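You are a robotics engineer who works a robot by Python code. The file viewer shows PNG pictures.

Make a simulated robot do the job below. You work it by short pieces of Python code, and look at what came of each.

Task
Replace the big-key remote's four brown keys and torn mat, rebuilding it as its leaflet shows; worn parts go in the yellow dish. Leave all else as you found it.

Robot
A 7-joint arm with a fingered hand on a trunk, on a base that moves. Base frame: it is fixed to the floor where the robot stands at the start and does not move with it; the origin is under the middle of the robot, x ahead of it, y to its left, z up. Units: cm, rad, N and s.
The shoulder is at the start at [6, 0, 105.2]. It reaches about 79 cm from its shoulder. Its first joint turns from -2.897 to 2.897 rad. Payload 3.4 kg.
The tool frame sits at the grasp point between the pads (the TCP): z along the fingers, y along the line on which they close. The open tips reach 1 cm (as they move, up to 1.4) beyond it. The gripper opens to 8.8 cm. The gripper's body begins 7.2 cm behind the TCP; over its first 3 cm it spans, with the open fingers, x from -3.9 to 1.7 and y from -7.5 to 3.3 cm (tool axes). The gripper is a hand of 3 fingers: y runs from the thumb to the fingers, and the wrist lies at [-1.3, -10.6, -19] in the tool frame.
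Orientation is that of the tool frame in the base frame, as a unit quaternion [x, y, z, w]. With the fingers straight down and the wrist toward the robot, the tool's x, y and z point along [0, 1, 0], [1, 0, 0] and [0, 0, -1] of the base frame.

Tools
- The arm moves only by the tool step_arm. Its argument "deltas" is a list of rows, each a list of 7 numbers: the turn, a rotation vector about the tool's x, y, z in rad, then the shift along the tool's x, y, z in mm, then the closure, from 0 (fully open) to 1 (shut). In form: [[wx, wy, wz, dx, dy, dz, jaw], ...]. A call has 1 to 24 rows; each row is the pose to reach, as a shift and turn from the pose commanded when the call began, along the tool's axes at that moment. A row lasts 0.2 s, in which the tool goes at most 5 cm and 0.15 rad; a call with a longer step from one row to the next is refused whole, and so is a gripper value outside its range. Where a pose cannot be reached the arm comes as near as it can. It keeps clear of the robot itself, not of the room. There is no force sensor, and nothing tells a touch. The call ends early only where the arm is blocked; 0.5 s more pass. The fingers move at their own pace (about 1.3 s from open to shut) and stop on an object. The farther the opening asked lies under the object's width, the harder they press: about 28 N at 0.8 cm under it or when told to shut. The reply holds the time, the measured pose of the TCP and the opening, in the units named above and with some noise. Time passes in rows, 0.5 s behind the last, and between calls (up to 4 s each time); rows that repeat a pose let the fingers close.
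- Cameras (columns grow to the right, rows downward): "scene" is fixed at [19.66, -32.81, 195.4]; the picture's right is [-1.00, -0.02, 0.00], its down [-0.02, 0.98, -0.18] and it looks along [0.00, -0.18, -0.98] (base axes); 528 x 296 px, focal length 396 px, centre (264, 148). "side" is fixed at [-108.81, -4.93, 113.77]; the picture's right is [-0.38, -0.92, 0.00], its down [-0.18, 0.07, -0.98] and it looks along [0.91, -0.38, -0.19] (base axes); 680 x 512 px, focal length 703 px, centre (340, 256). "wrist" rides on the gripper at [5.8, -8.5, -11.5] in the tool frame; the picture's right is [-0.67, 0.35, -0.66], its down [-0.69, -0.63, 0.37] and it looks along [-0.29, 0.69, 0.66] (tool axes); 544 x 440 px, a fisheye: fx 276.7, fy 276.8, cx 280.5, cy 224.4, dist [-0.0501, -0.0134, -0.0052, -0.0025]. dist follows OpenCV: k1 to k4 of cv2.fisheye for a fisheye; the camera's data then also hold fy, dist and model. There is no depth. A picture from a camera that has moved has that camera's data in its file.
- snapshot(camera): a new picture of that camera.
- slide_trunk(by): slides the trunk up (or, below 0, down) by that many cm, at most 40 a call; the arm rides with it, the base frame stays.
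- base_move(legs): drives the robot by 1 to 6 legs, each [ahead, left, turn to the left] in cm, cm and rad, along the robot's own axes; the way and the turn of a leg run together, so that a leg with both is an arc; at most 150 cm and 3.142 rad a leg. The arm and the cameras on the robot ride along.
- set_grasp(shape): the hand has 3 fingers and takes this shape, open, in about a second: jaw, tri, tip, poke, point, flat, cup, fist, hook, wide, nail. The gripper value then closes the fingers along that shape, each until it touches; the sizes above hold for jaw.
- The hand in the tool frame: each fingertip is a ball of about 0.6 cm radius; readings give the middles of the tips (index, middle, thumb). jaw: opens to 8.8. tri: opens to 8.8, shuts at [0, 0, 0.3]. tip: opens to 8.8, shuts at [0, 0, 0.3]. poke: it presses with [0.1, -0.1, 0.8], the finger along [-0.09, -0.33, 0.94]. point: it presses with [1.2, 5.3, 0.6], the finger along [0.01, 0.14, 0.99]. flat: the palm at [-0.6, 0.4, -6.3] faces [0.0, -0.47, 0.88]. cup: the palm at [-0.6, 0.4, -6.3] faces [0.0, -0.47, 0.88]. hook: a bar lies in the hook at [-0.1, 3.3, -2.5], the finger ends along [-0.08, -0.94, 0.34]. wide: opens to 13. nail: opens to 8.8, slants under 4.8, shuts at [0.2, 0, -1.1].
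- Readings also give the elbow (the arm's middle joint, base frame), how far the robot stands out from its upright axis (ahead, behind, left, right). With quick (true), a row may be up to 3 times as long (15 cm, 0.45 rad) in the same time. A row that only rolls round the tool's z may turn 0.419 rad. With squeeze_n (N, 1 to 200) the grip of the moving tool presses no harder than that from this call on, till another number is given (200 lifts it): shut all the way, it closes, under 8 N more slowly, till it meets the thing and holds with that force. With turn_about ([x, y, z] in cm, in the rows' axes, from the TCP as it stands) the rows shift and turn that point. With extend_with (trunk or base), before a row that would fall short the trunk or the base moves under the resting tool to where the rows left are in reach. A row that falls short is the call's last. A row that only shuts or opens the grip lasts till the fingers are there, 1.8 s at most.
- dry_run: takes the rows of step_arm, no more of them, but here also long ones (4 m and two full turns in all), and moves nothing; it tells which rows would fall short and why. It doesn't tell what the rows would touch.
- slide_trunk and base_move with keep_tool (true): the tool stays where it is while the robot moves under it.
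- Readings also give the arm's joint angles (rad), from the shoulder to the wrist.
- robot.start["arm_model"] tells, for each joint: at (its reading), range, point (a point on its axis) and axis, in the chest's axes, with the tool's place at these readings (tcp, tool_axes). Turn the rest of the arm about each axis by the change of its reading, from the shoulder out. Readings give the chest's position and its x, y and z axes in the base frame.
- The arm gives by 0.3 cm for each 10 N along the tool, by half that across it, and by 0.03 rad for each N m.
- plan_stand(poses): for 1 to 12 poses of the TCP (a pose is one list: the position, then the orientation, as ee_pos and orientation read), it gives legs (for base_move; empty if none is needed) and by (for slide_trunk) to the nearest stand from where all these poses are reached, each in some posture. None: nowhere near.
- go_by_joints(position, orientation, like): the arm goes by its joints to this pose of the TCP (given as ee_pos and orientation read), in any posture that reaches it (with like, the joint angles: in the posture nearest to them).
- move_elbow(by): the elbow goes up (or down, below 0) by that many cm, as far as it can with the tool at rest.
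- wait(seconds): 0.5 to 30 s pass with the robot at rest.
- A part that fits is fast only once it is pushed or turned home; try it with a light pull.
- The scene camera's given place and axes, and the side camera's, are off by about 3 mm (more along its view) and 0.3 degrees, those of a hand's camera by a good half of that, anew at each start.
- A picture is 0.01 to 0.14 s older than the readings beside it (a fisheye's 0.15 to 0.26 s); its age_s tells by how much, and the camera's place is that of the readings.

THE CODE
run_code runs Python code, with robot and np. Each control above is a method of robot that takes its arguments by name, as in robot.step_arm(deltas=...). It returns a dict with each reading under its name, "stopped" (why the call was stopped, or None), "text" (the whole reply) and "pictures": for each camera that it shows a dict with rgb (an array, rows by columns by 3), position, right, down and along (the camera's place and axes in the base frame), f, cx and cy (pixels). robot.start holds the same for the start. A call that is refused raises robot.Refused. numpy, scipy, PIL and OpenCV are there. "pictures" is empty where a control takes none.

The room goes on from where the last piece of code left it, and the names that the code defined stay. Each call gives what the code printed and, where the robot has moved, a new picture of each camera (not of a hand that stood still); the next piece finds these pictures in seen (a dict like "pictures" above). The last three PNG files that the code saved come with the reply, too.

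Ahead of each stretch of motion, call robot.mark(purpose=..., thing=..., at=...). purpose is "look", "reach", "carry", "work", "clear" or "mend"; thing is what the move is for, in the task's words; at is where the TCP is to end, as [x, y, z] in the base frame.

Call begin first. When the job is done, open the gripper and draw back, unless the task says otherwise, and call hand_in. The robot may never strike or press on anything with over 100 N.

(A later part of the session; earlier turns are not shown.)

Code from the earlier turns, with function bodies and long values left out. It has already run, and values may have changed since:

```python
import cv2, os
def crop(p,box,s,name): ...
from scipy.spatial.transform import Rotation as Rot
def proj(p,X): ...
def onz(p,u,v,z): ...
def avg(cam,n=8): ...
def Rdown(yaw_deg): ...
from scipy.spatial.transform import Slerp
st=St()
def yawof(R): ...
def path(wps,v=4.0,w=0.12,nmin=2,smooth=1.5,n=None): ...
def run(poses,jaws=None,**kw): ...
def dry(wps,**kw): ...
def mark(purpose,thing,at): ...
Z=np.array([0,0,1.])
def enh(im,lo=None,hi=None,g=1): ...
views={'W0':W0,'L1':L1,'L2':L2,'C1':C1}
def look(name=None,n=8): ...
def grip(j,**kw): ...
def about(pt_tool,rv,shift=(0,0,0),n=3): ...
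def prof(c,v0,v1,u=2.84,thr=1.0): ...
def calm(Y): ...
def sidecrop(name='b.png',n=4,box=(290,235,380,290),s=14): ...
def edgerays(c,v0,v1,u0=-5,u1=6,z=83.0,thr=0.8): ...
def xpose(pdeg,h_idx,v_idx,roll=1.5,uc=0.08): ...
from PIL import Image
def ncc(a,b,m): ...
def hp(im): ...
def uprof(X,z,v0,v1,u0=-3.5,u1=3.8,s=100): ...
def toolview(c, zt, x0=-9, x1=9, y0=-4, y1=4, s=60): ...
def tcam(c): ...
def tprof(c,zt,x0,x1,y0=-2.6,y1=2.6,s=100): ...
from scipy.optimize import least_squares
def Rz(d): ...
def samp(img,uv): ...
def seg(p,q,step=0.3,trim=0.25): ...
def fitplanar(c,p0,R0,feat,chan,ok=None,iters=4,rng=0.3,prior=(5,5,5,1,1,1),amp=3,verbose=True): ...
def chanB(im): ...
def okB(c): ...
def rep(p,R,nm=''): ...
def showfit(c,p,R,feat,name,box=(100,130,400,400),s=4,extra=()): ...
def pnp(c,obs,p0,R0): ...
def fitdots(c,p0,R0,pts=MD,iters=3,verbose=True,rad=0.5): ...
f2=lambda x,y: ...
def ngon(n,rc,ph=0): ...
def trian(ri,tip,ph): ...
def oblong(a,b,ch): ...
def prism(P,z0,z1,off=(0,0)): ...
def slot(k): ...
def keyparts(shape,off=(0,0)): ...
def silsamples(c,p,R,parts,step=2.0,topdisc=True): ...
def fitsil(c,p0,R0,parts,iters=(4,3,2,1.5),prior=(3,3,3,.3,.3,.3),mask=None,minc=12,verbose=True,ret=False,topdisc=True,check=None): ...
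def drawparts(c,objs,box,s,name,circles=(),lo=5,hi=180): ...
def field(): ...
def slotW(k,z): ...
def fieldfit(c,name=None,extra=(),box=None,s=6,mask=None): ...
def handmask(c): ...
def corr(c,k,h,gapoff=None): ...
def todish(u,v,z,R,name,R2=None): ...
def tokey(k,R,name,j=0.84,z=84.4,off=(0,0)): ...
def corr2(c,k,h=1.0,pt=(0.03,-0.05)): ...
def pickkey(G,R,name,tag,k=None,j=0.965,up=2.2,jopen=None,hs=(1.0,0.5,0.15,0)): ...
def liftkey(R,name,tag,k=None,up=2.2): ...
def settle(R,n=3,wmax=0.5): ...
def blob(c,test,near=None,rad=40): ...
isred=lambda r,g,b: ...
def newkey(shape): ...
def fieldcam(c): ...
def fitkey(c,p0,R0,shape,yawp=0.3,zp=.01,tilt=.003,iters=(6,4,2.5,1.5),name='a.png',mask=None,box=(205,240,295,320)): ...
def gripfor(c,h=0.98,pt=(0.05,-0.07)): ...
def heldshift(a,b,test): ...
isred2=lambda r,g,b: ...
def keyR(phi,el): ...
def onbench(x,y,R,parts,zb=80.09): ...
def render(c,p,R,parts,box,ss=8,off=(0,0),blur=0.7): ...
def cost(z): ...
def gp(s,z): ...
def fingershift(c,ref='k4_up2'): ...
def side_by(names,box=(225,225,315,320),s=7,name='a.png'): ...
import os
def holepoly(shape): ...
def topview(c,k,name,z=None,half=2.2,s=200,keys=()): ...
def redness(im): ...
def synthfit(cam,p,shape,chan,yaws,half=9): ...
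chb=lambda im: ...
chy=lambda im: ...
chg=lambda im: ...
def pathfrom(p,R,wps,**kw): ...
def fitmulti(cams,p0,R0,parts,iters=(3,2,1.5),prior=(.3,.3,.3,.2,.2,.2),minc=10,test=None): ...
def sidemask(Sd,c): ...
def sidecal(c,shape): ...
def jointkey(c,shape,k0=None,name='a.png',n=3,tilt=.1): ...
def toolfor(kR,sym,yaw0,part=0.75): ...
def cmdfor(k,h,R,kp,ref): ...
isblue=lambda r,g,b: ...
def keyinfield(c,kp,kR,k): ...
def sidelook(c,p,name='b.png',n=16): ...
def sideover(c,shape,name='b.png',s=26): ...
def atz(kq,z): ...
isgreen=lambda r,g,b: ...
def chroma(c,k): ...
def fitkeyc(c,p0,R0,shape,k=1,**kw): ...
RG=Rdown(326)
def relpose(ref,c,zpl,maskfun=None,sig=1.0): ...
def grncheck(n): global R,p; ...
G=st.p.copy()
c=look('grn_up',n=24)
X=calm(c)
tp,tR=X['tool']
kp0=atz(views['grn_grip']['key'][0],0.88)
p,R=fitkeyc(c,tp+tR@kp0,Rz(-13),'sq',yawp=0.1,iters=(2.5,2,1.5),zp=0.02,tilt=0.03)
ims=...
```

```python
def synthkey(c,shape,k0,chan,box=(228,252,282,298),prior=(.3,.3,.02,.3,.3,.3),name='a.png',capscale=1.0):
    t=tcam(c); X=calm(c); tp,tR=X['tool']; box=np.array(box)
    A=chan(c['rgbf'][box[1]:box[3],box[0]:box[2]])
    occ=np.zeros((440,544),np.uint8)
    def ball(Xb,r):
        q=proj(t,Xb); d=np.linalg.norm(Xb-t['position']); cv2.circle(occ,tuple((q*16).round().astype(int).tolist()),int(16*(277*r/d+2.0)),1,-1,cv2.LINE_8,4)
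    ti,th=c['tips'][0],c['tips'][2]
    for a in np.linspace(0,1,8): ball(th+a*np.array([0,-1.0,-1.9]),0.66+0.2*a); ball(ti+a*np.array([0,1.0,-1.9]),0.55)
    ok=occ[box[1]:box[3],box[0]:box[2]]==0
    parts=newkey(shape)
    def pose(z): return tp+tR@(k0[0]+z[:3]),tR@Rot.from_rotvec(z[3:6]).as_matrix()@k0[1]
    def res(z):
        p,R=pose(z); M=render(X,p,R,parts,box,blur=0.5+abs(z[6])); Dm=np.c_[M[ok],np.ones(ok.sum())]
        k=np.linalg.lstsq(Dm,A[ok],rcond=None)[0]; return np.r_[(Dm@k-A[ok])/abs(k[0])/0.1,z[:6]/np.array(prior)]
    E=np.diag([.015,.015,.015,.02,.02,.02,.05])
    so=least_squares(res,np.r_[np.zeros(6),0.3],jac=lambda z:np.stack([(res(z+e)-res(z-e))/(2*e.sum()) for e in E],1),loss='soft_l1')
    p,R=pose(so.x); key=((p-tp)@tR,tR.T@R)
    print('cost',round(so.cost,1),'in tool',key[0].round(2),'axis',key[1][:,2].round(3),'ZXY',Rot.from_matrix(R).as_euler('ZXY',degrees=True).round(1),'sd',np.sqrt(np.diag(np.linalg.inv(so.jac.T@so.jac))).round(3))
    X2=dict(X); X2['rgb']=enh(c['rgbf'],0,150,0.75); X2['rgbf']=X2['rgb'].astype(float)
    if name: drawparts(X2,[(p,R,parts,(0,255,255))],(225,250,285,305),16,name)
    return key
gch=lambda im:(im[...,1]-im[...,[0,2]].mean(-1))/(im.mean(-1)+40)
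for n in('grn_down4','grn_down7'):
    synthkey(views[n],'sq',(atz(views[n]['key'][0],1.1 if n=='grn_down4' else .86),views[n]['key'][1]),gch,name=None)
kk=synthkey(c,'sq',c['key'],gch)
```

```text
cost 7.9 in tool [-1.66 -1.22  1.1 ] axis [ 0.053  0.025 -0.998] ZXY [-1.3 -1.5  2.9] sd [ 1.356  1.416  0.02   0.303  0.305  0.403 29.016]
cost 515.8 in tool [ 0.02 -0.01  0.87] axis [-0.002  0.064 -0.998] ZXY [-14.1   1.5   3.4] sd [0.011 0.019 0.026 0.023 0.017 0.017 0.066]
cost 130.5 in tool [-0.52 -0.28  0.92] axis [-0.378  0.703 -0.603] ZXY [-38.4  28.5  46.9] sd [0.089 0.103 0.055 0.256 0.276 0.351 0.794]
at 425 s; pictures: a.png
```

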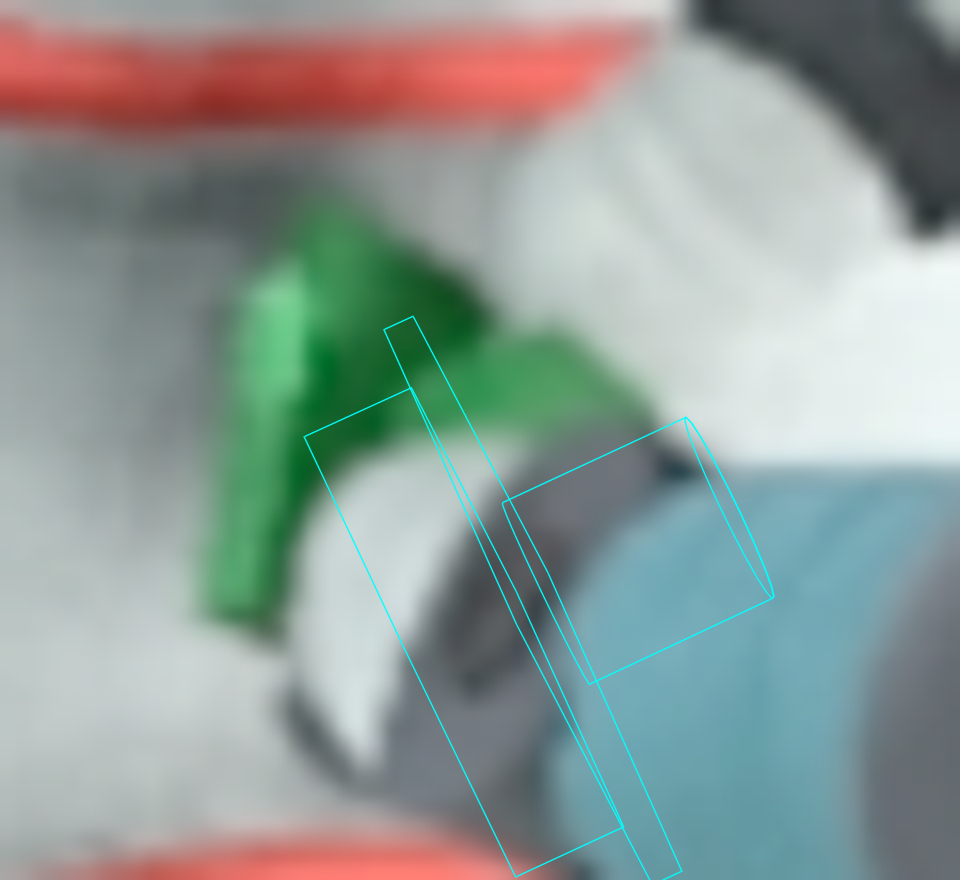

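```python
def synthkey(c,shape,k0,chan,box=(228,256,282,298),prior=(.3,.3,.02,.3,.3,.3),name='a.png'):
    t=tcam(c); X=calm(c); tp,tR=X['tool']; box=np.array(box)
    A=chan(c['rgbf'][box[1]:box[3],box[0]:box[2]])
    occ=np.zeros((440,544),np.uint8)
    def ball(Xb,r):
        q=proj(t,Xb); d=np.linalg.norm(Xb-t['position']); cv2.circle(occ,tuple((q*16).round().astype(int).tolist()),int(16*(277*r/d+2.0)),1,-1,cv2.LINE_8,4)
    ti,th=c['tips'][0],c['tips'][2]
    for a in np.linspace(0,1,8): ball(th+a*np.array([0,-1.0,-1.9]),0.66+0.2*a); ball(ti+a*np.array([0,1.0,-1.9]),0.55)
    ok=occ[box[1]:box[3],box[0]:box[2]]==0
    parts=newkey(shape)
    def pose(z): return tp+tR@(k0[0]+z[:3]),tR@Rot.from_rotvec(z[3:6]).as_matrix()@k0[1]
    M=render(X,*pose(np.zeros(6)),parts,box,blur=1.0); fg=np.median(A[ok&(M>0.9)]); bg=np.median(A[ok&(M<0.02)]); A=np.clip((A-bg)/(fg*0.9-bg),0,1)
    def res(z):
        p,R=pose(z); M=np.clip(render(X,p,R,parts,box,blur=0.85)/0.9,0,1); return np.r_[(M-A)[ok]/0.1,z[:6]/np.array(prior)]
    E=np.diag([.015,.015,.015,.02,.02,.02])
    so=least_squares(res,np.zeros(6),jac=lambda z:np.stack([(res(z+e)-res(z-e))/(2*e.sum()) for e in E],1),loss='soft_l1')
    p,R=pose(so.x); key=((p-tp)@tR,tR.T@R)
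    print('cost',round(so.cost,1),'in tool',key[0].round(2),'axis',key[1][:,2].round(3),'ZXY',Rot.from_matrix(R).as_euler('ZXY',degrees=True).round(1),'sd',np.sqrt(np.diag(np.linalg.inv(so.jac.T@so.jac))).round(3))
    X2=dict(X); X2['rgb']=enh(c['rgbf'],0,150,0.75); X2['rgbf']=X2['rgb'].astype(float)
    if name: drawparts(X2,[(p,R,parts,(0,255,255))],(225,250,285,305),16,name)
    return key
for n in('grn_down4','grn_down5','grn_down7'):
    synthkey(views[n],'sq',(atz(views[n]['key'][0],{'4':1.1,'5':1.03,'7':.86}[n[-1]]),views[n]['key'][1]),gch,name='b.png')
synthkey(views['grn_grip'],'sq',c['key'],gch,name=None)
kk=synthkey(c,'sq',c['key'],gch)
```

```text
cost 92.8 in tool [ 0.19 -0.23  1.17] axis [ 0.047  0.037 -0.998] ZXY [-12.1  -1.5   3. ] sd [0.015 0.022 0.037 0.015 0.015 0.008]
cost 86.3 in tool [-0.08 -0.05  1.04] axis [ 0.004  0.034 -0.999] ZXY [-12.4   0.7   1.9] sd [0.01  0.017 0.023 0.015 0.015 0.011]
cost 77.3 in tool [0.01 0.03 0.94] axis [-0.046  0.007 -0.999] ZXY [-11.5   2.8  -0.6] sd [0.022 0.039 0.055 0.017 0.015 0.012]
cost 36.6 in tool [ 0.03 -0.18  0.87] axis [-0.135  0.045 -0.99 ] ZXY [-12.9   8.3  -0.4] sd [0.009 0.016 0.023 0.027 0.018 0.018]
cost 54.6 in tool [ 0.04 -0.2   0.89] axis [-0.141  0.17  -0.975] ZXY [-15.9  11.1   6.8] sd [0.01  0.017 0.025 0.019 0.017 0.015]
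at 425 s; pictures: b.png, a.png
```

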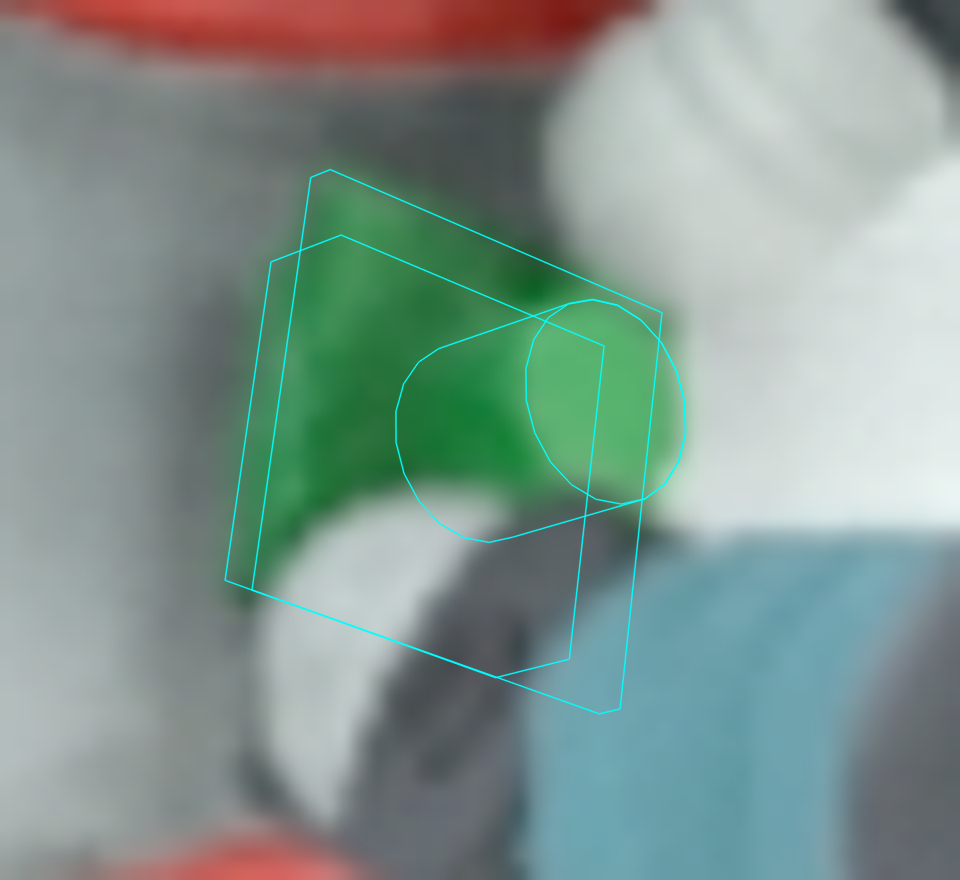

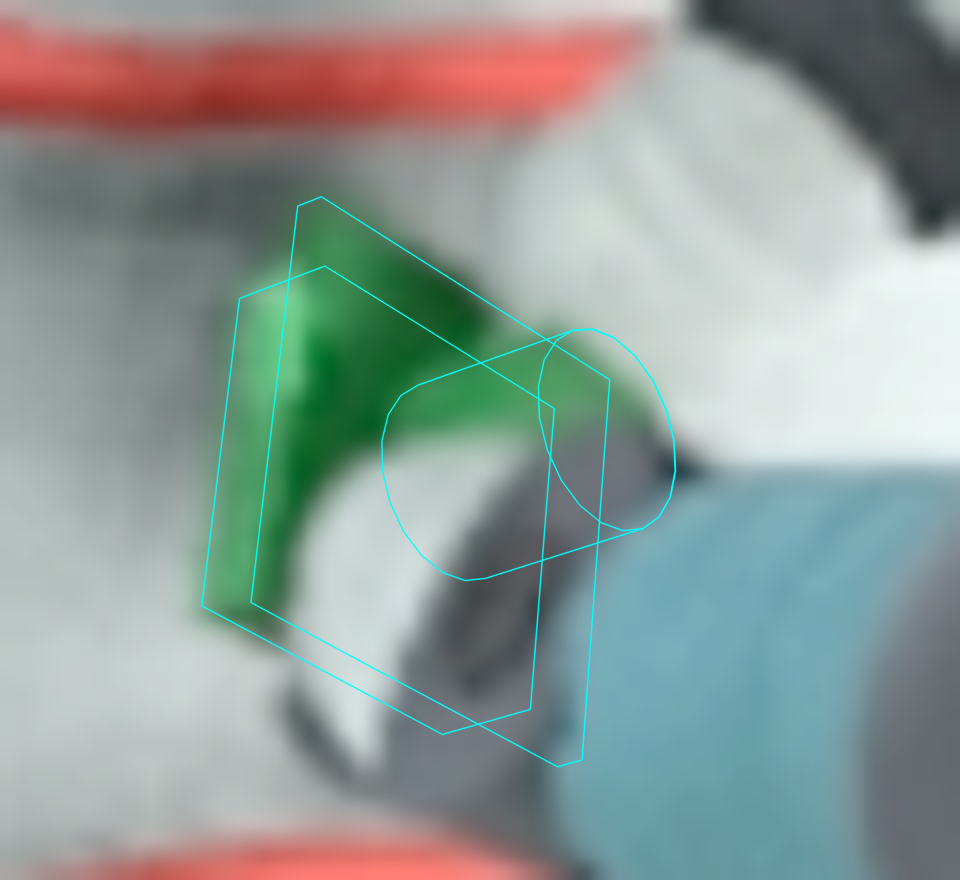

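```python
kp,kR=kk; c['key']=kk
RI=toolfor(kR,90,253,part=0.8); print(yawof(RI),RI[:,2])
T=cmdfor((1,3),1.35,RI,kp,'yel_open'); print(T)
P=st.p.copy()
mid=Slerp([0,1],Rot.from_matrix([RG,RI]))
wps=[(P+np.array([-0.7,0,1.4]),RG),(P+np.array([-6,-1.0,2.6]),mid(0.08).as_matrix()),(np.array([48,-57.0,86.0]),mid(0.55).as_matrix()),(T+np.array([5,-0.4,1.8]),mid(0.95).as_matrix()),(T+np.array([0.7,0,1.3]),RI),(T,RI)]
r=dry(wps,v=3.2,w=0.1); ps=path(wps,v=3.2,w=0.1); print(len(ps)); print(np.round([p for p,_ in ps],1)[[0,1,2,3,-5,-4,-3,-2,-1]])
```

```text
-104.40393143894312 [-0.145 -0.103 -0.984]
[ 26.862 -56.981  84.185]
18 every row is in reach
fingertips at the last pose, as now bent (base frame): [[26.7, -57.7, 83.9], [26.7, -56.1, 88.5], [27.0, -56.1, 83.8]]
18
[[ 73.3 -52.4  83.9]
 [ 71.6 -52.6  84.9]
 [ 68.4 -53.3  85.4]
 [ 65.4 -53.9  85.6]
 [ 35.5 -57.4  86. ]
 [ 32.5 -57.4  86. ]
 [ 29.2 -57.1  85.8]
 [ 27.3 -57.   85.3]
 [ 26.9 -57.   84.2]]
at 425 s; pictures: scene, wrist, side
```

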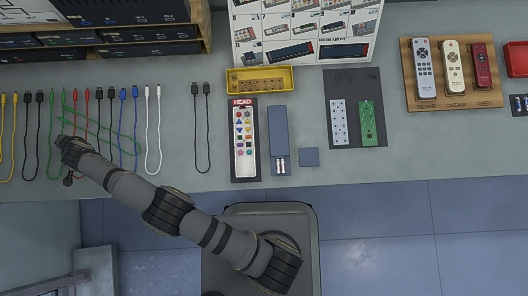

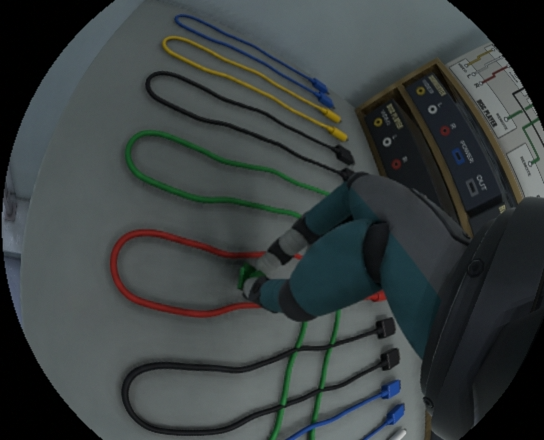

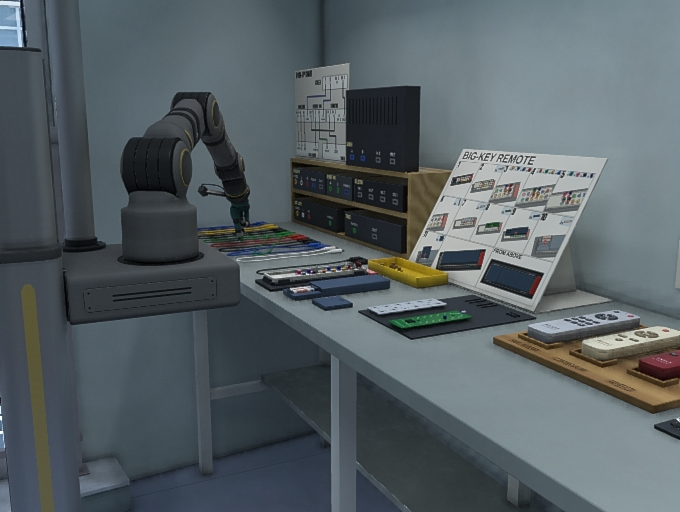

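```python
mark('carry','new green key',T-1.3*Z)
ps=ps[:-1]+[(T+np.array([0.05,0,0.35]),RI),(T,RI)]
run(ps)
c=look('grn_over',n=12); X=calm(c); tp,tR=X['tool']
fieldfit(c,'a.png',extra=[(tp+tR@kp,tR@kR,newkey('sq'),(0,255,255))],box=(200,235,310,335),s=10)
keyinfield(c,kp,kR,(1,3))
side_by(['grn_up','grn_over'],box=(225,245,285,305),s=11,name='b.png'); os.remove('tmp.png')
sidelook(c,tp+tR@kp,'c.png',n=32)
```

```text
t 428.9 p [ 26.76 -57.1   84.17] err [-0.102 -0.119 -0.015] rerr [0.002 0.002 0.002] yaw -104.6 w 0.0 stop None q [-1.744, 0.791, -1.208, 2.463, -0.005, -0.002, 1.065] chest [16.57, -17.13, 105.13]
cam-tool [ 26.58  -57.013  84.007] err [-0.282 -0.031 -0.178] rot [0.    0.002 0.003] tips [[0.11, 0.76, 0.42], [-0.8, -0.36, -4.0], [0.05, -0.8, 0.3]]
n 383 / 618 med px 0.29 bias sil/top [0.01, -0.4] sd [0.007 0.005 0.008 0.001 0.002 0.001]
field-K0 [-0.25 -0.04 -0.06] | TCP in field [1.29 1.05 2.32] yaw 251.37 | tips [[1.09, 0.26, 2.0], [1.55, 1.75, 1.91]]
flange top [ 0.01 -0.02  1.41] cap bottom [ 0.03 -0.01  0.97] ZXY [-90.3   2.4   1.2]
at 429 s; pictures: scene, wrist, side, a.png, b.png, c.png
```

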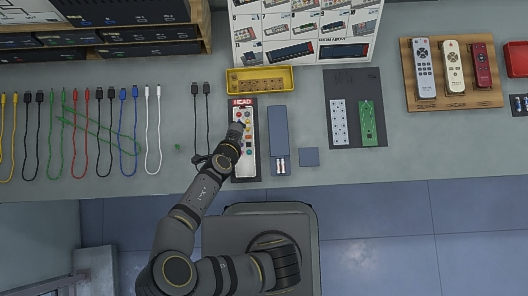

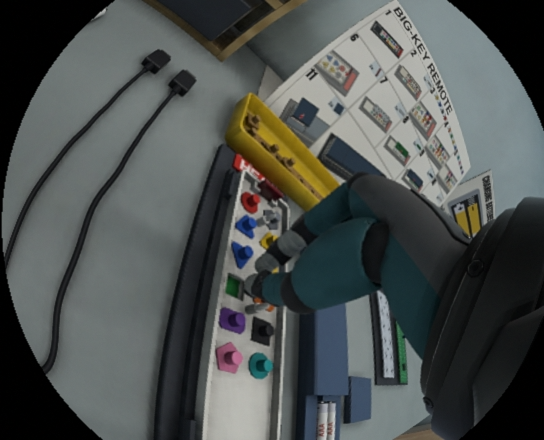

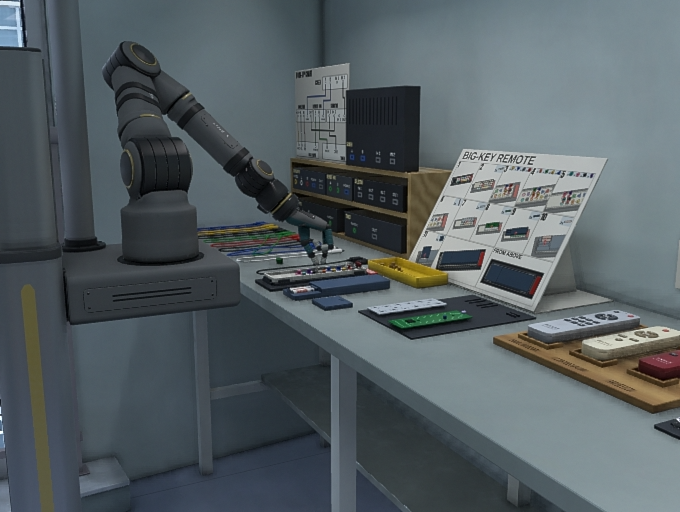

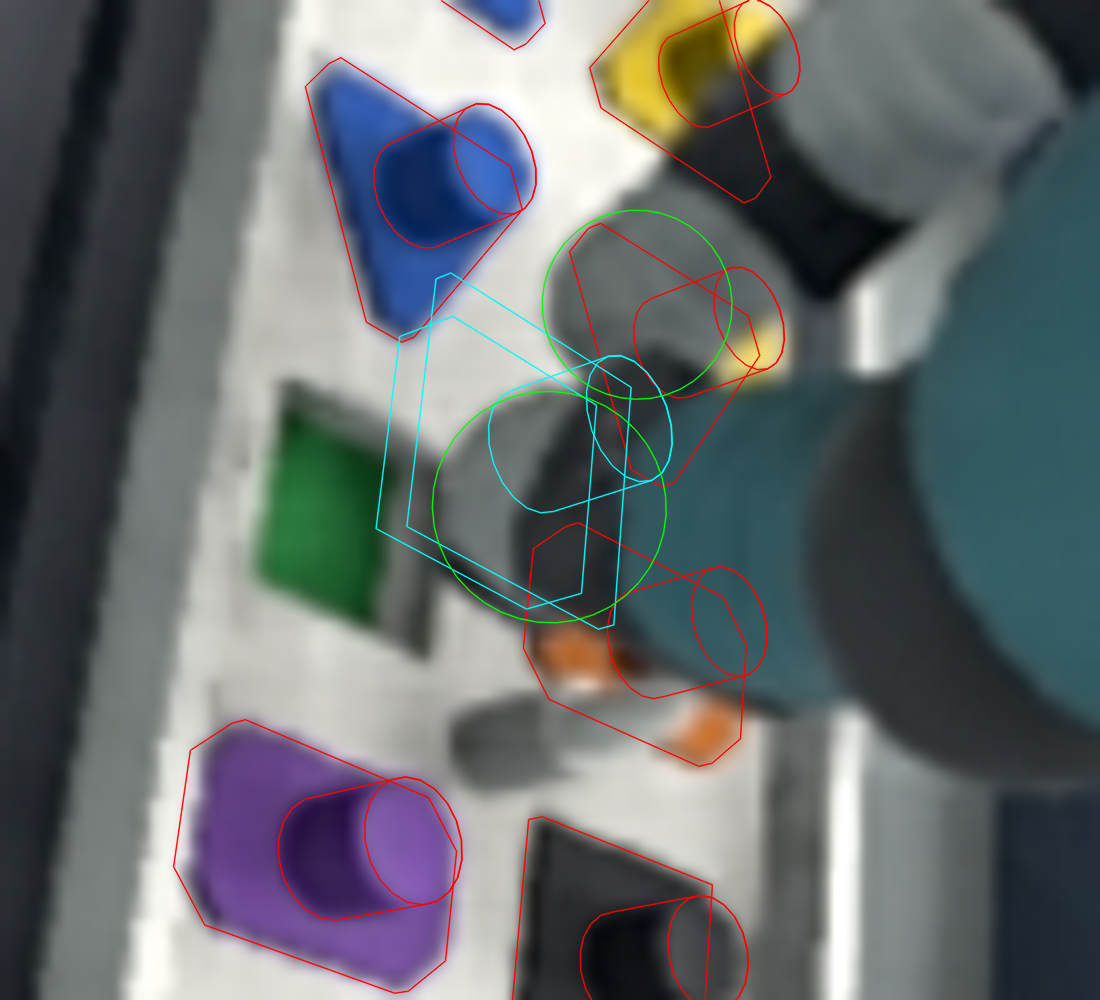

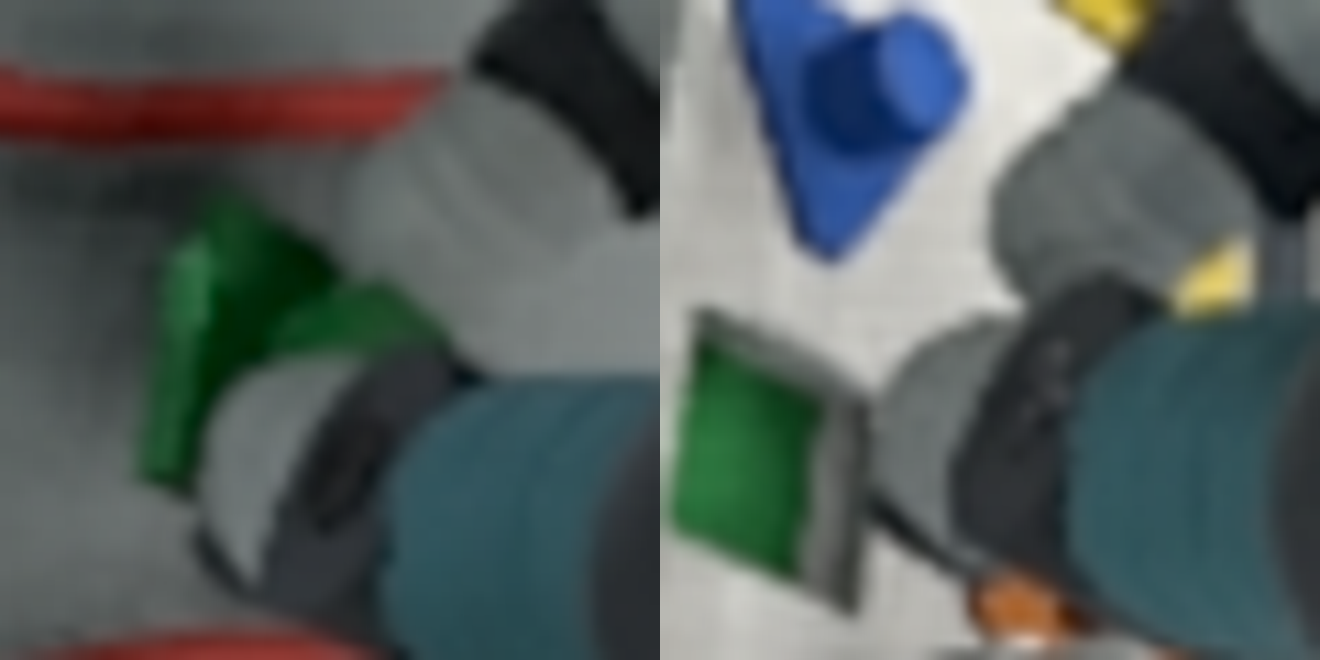

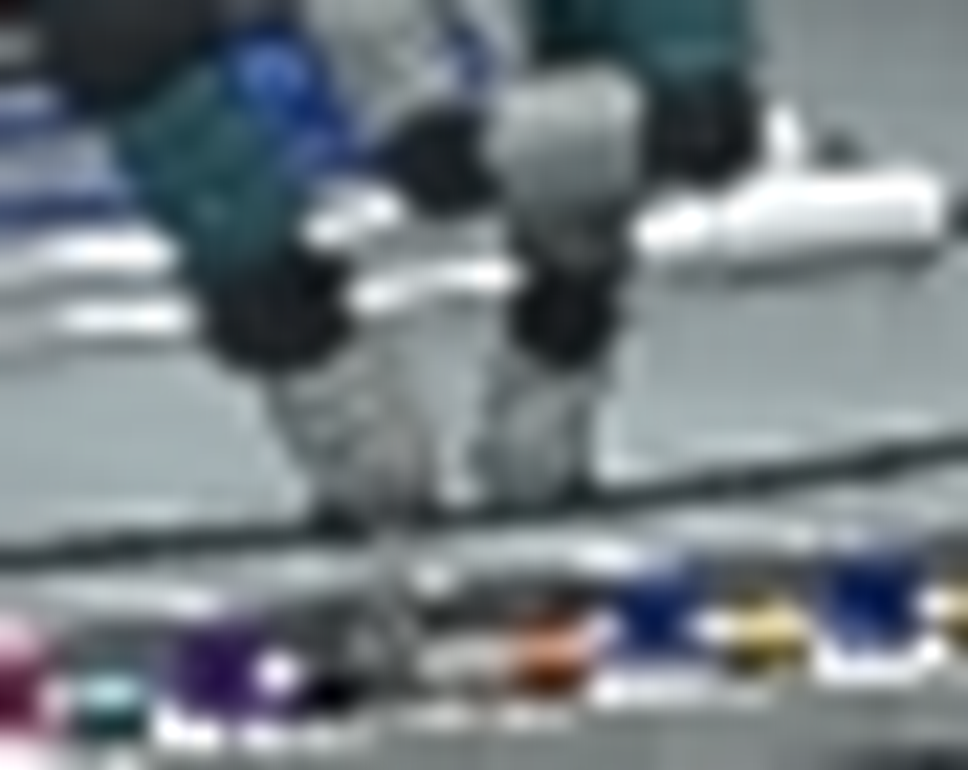

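```python
SC=avg('scene',48); SD=avg('side',48)
q=blob(SC,lambda r,g,b:(g>1.25*r)&(g>1.15*b)&(g>35),near=np.array([177,147]),rad=10); pg=onz(SC,*q,80.6); print(q,pg)
ims=[]
for cam in(SC,SD):
    u,v=proj(cam,pg).round().astype(int); ims.append(np.array(crop(enh(cam['rgbf'],0,190,0.8),(u-12,v-12,u+12,v+12),28,'tmp.png')))
Image.fromarray(np.hstack(ims)).save('a.png'); os.remove('tmp.png')
print(proj(calm(c),pg))
for n in('redfix1','redfix2','red_above2','red_lost'):
    v=views[n]; print(n,v['cmd'][0].round(2),round(yawof(v['cmd'][1]),1),v['tips'].round(2).tolist())
```

```text
[176.909 145.909] [ 45.694 -54.285  80.6  ]
[ -6.257 145.227]
redfix1 [ 40.46 -59.94  83.8 ] -31.5 [[0.06, 0.71, 0.35], [-0.76, -0.26, -4.03], [-0.05, -0.81, 0.24]]
redfix2 [ 42.23 -57.75  83.78] -38.0 [[0.06, 0.71, 0.35], [-0.76, -0.26, -4.03], [-0.05, -0.81, 0.24]]
red_above2 [ 42.94 -57.8   82.95] -130.1 [[-0.02, 1.27, 0.28], [-0.76, -0.26, -4.03], [0.0, -1.32, 0.19]]
red_lost [ 27.41 -63.75  84.29] -130.1 [[0.06, 0.71, 0.35], [-0.76, -0.26, -4.03], [-0.05, -0.81, 0.24]]
at 429 s; pictures: a.png
```

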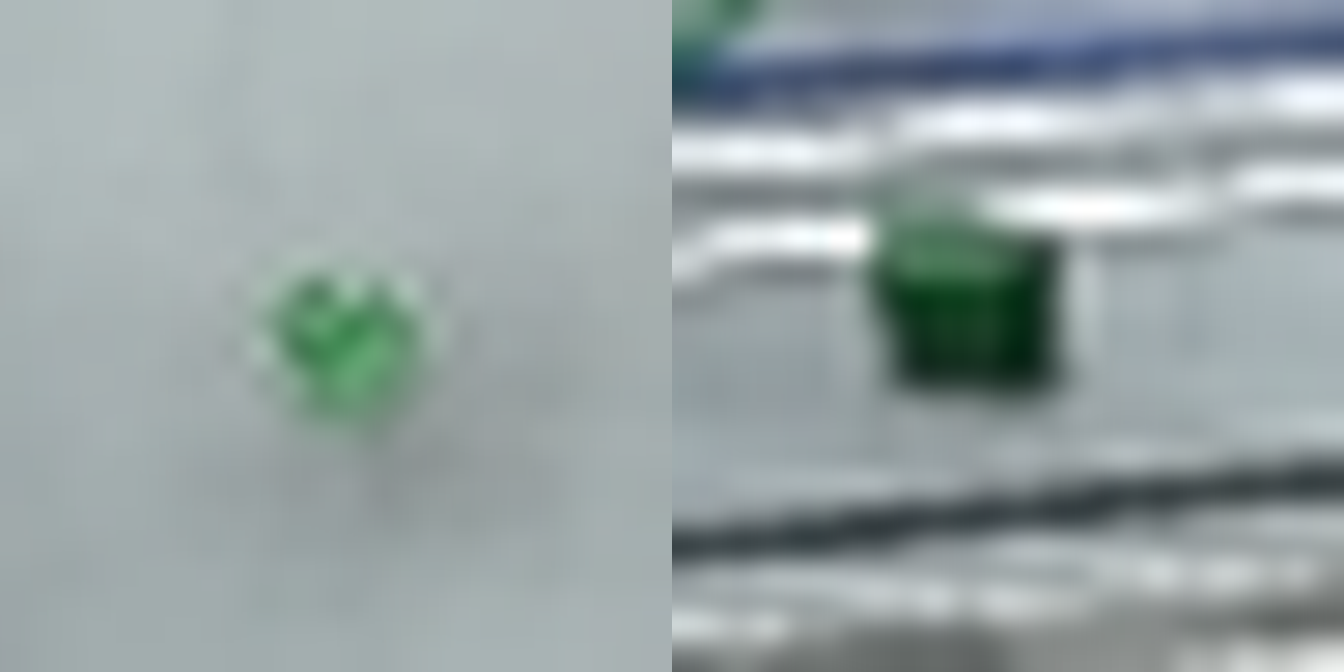

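```python
parts=newkey('sq')
gc=lambda im:np.clip((im[...,1]-im[...,[0,2]].mean(-1))/(im.mean(-1)+60),0,9)
data=[]
for cam in(SC,SD):
    u,v=proj(cam,pg).round().astype(int); box=np.array([u-9,v-9,u+9,v+9]); A=gc(cam['rgbf'][box[1]:box[3],box[0]:box[2]]); 
    D=-np.log(cam['rgbf'][box[1]:box[3],box[0]:box[2],0]+20)
    data.append((cam,box,A,D))
out=[]
for el in(-30,21,-90,90):
    for phi in (range(0,360,20) if abs(el)<90 else range(0,90,15)):
        R=keyR(phi,el); p=onbench(pg[0],pg[1],R,parts); cost=[]
        for cam,box,A,D in data:
            def res(z):
                M=render(cam,p,R,parts,box,off=z,blur=0.75); Dm=np.c_[M.ravel(),np.ones(M.size)]; k=np.linalg.lstsq(Dm,A.ravel(),rcond=None)[0]; return (Dm@k-A.ravel())/A.std()
            so=least_squares(res,[0.01,0.01],jac=lambda z:np.stack([(res(z+d)-res(z-d))/0.3 for d in 0.15*np.eye(2)],1),max_nfev=8); cost.append(so.cost)
        out.append((sum(cost),el,phi,np.round(cost,1)))
out.sort(key=lambda o:o[0]); 
for o in out[:10]: print(o)
ims=[cv2.resize(enh(d[2],0,d[2].max()),(450,450),interpolation=cv2.INTER_CUBIC) for d in data]; Image.fromarray(np.hstack(ims)).save('a.png')
```

```text
(np.float64(26.844775930544856), 21, 320, array([ 3.7, 23.2]))
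(np.float64(28.89366021445351), 21, 300, array([ 8.6, 20.3]))
(np.float64(32.012347784828265), 21, 280, array([14.9, 17.1]))
(np.float64(34.33469950328498), 21, 340, array([ 6. , 28.4]))
(np.float64(34.70953229055462), 21, 240, array([16.7, 18.1]))
(np.float64(35.17772930451353), 21, 220, array([14.1, 21.1]))
(np.float64(36.18302319679552), 21, 260, array([17.9, 18.3]))
(np.float64(37.97973904852884), 21, 80, array([14.4, 23.6]))
(np.float64(38.17573229089488), -30, 140, array([12.7, 25.5]))
(np.float64(39.41312766499769), 21, 200, array([14.1, 25.3]))
at 429 s; pictures: a.png
```

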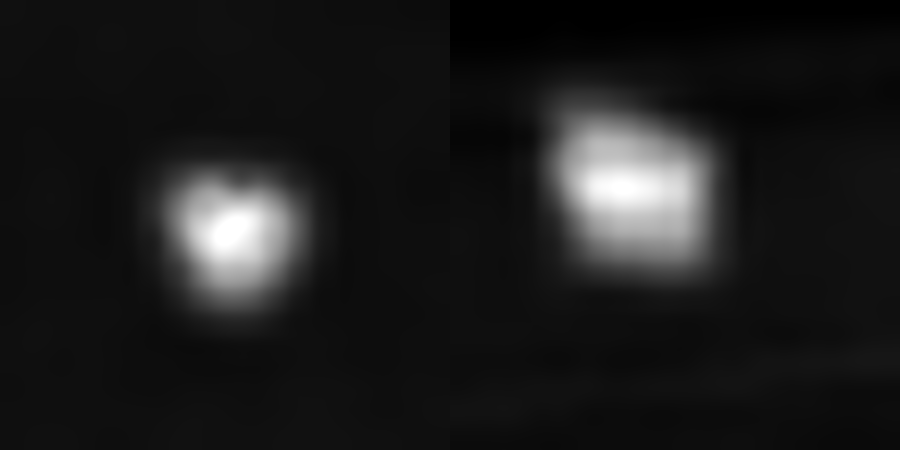

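```python
RF=Rdown(316); PF=np.array([45.0,-54.1,83.3]); P=st.p.copy(); R0=st.R.copy()
mark('mend','new green key',PF-1.9*Z)
mid=Slerp([0,1],Rot.from_matrix([R0,RF]))
wps=[(P+np.array([1.0,0,1.3]),R0),(np.array([36,-56.3,86.0]),mid(0.5).as_matrix()),(PF+np.array([-1.5,-0.3,1.4]),mid(0.95).as_matrix()),(PF,RF)]
ps=path(wps,v=3.2,w=0.12)
run(ps,list(np.interp(np.arange(len(ps)),[0,1,3],[st.jaw,st.jaw,0.72])))
c=look('gf_above',n=12); X=calm(c); tp,tR=X['tool']
crop(enh(c['rgbf'],0,170,0.8),(205,245,295,325),11,'b.png')
q=blob(c,isgreen,near=np.array([240,283]),rad=30); pq=onz(X,*q,80.95); print(q,pq)
R=keyR(318,21); p=onbench(pq[0],pq[1],R,parts,zb=80.15)
kk=synthkey(c,'sq',((p-tp)@tR,tR.T@R),gch,box=(215,255,275,310),prior=(.5,.5,.02,.1,.1,.3))
```

```text
t 431.8 p [ 44.85 -54.2   83.34] err [-0.15 -0.1   0.04] rerr [ 0.002  0.001 -0.001] yaw -43.9 w 2.35 stop None q [-0.932, 0.419, -0.316, 2.229, -0.911, -0.223, 0.881] chest [16.56, -17.15, 105.13]
cam-tool [ 44.826 -54.139  83.29 ] err [-0.174 -0.039 -0.01 ] rot [0.002 0.002 0.001] tips [[-0.02, 1.84, 0.33], [-0.76, -0.27, -3.89], [-0.1, -1.97, 0.29]]
[236.814 278.697] [ 45.106 -53.918  80.95 ]
cost 230.0 in tool [0.23 0.27 2.68] axis [ 0.144  0.954 -0.262] ZXY [-36.   -1.9  74.9] sd [0.021 0.034 0.055 0.006 0.013 0.005]
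at 432 s; pictures: scene, wrist, side, b.png, a.png
```

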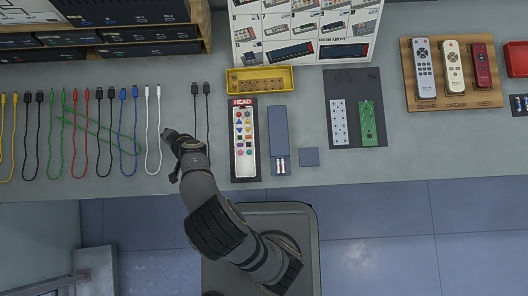

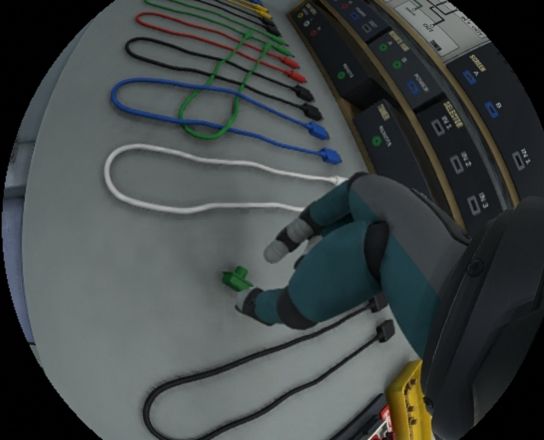

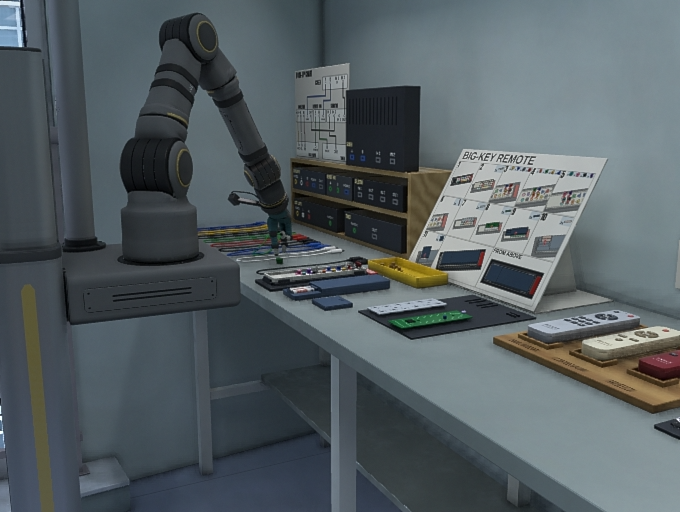

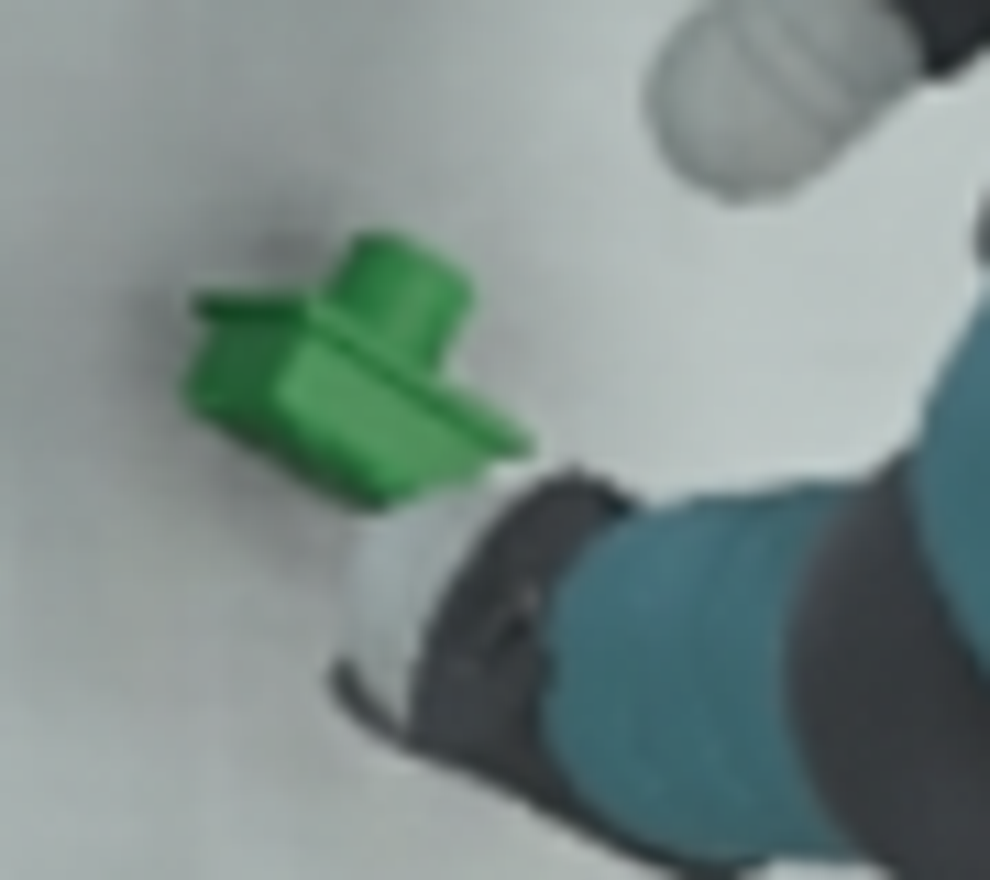

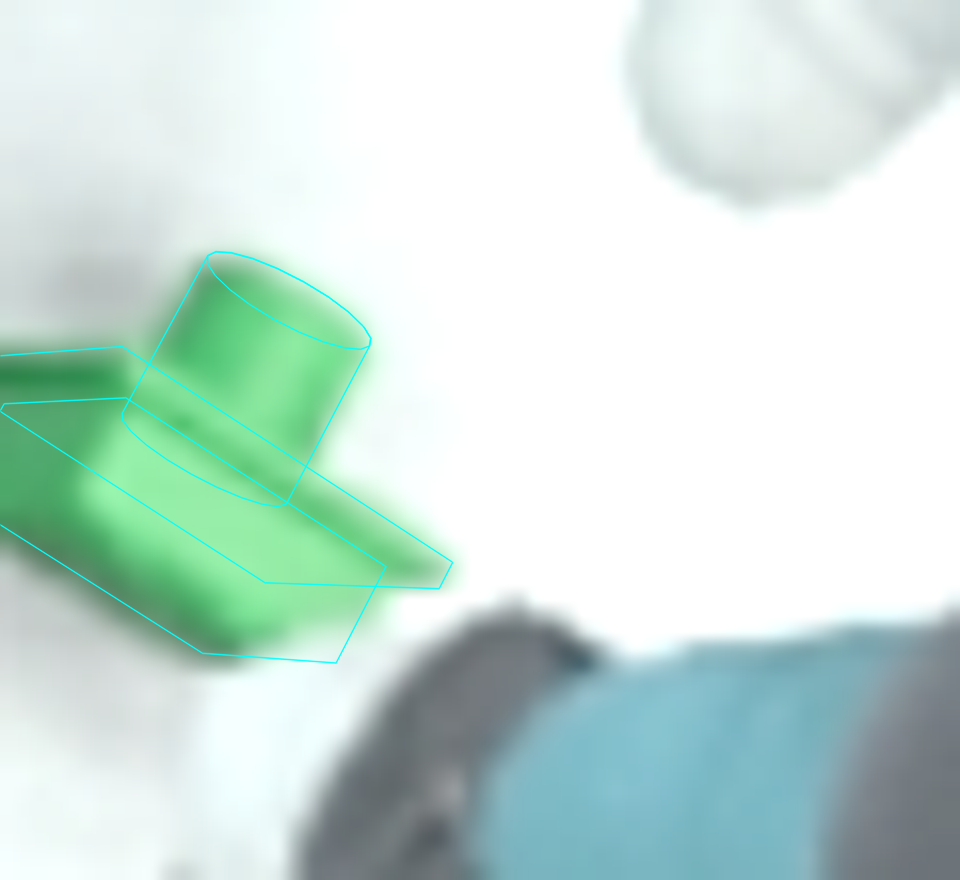

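```python
P=st.p.copy(); f=lambda d:(P+RF@np.array(d),RF)
ps=[f(d) for d in([0.2,0.05,0.4],[0.45,0.08,1.0],[0.57,0.02,1.6],[0.57,-0.08,1.95],[0.54,-0.25,1.93],[0.5,-0.5,1.75],[0.46,-0.75,1.55],[0.42,-1.0,1.33],[0.39,-1.2,1.15],[0.37,-1.3,1.05])]
mark('mend','new green key',ps[-1][0])
run(ps)
c=look('gf_tip',n=12); X=calm(c); tp,tR=X['tool']
crop(enh(c['rgbf'],0,170,0.8),(205,235,295,315),11,'b.png');
```

```text
t 434.2 p [ 44.27 -52.91  82.2 ] err [-0.052  0.021 -0.05 ] rerr [0.002 0.001 0.002] yaw -44.1 w 2.35 stop None q [-1.056, 0.447, -0.431, 2.281, -0.792, -0.29, 0.806] chest [16.56, -17.15, 105.15]
cam-tool [ 44.066 -53.006  82.211] err [-0.256 -0.075 -0.039] rot [-0.     0.002  0.003] tips [[-0.02, 1.84, 0.33], [-0.76, -0.27, -3.89], [-0.1, -1.97, 0.29]]
at 434 s; pictures: scene, wrist, side, b.png
```

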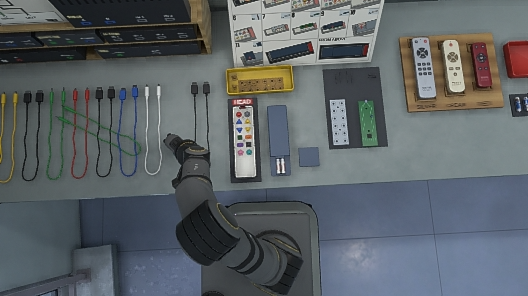

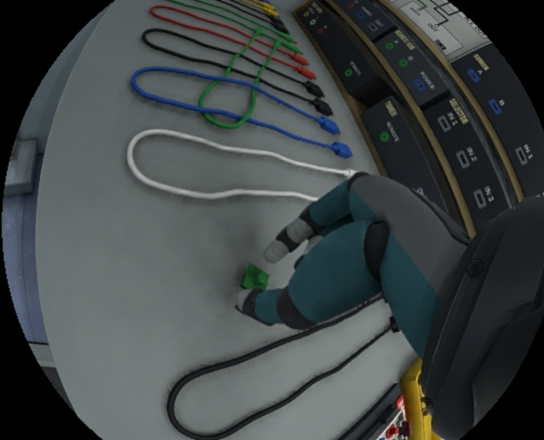

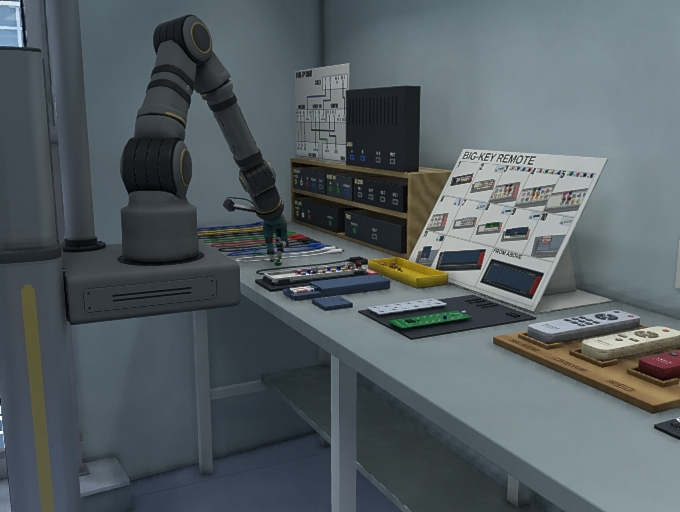

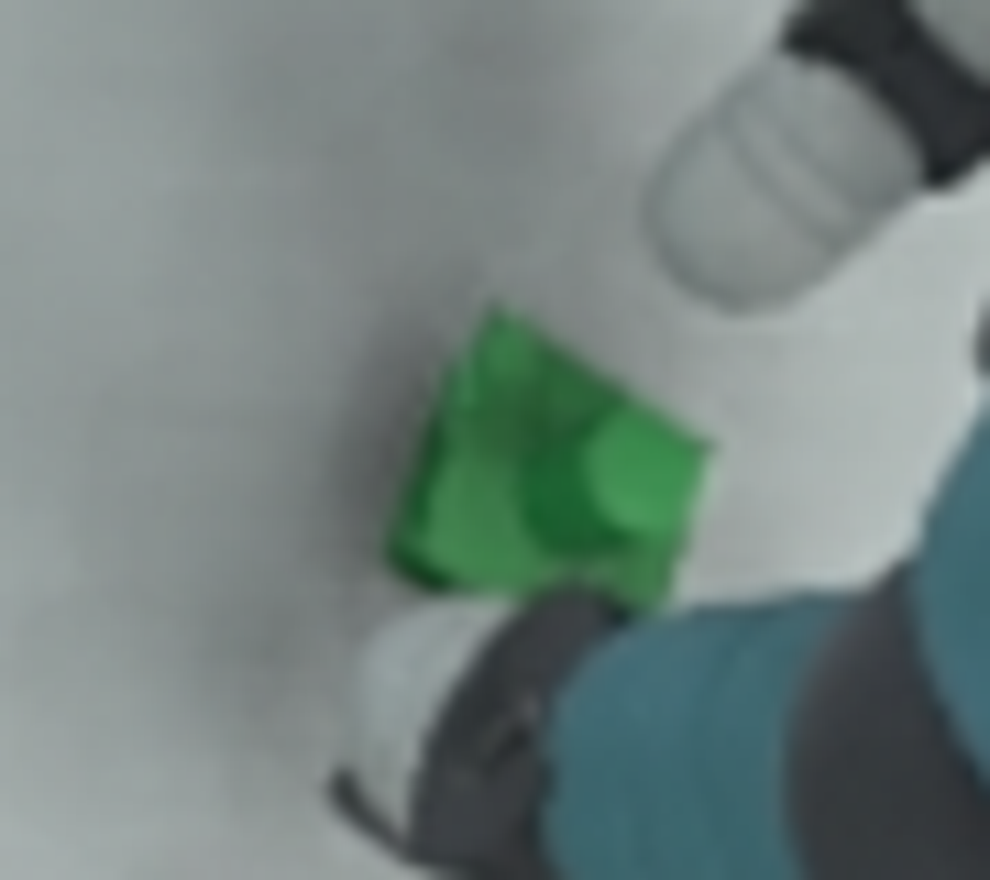

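```python
c=look('gf_tip',n=24); X=calm(c); tp,tR=X['tool']
q=blob(c,isgreen,near=np.array([255,277]),rad=30); pq=onz(X,*q,80.67)
nomask=np.zeros((440,544),bool); nomask[288:,:]=True
p,R=fitsil(X,pq,Rz(58),newkey('sq'),iters=(4,3,2,1.5),prior=(1,1,.01,.003,.003,.3),mask=nomask)
c['key']=((p-tp)@tR,tR.T@R); print(p.round(2),Rot.from_matrix(R).as_euler('ZXY',degrees=True).round(1),c['key'][0].round(2))
drawparts(X,[(p,R,newkey('sq'),(0,255,255))],(225,245,290,305),15,'a.png')
Sd=avg('side',64); c['side']=Sd
u,v=proj(Sd,p).round().astype(int); Sd2=dict(Sd); Sd2['rgb']=enh(Sd['rgbf'],0,190,0.8); Sd2['rgbf']=Sd2['rgb'].astype(float)
drawparts(Sd2,[(p,R,newkey('sq'),(0,255,255))],(u-13,v-18,u+13,v+7),34,'b.png',circles=[(tp+tR@np.array([0.05,1.87,0.33]),0.55),(tp+tR@np.array([-0.03,-1.92,0.25]),0.6)])
```

```text
cam-tool [ 44.066 -53.006  82.211] err [-0.256 -0.075 -0.039] rot [-0.     0.002  0.003] tips [[-0.02, 1.84, 0.33], [-0.76, -0.27, -3.89], [-0.1, -1.97, 0.29]]
n 22 / 40 med px 0.21 bias sil/top [-0.12, -0.14] sd [0.008 0.014 0.01  0.003 0.003 0.021]
[ 44.14 -53.55  80.67] [55.5 -0.1  0. ] [-0.45  0.39  1.53]
at 434 s; pictures: a.png, b.png
```

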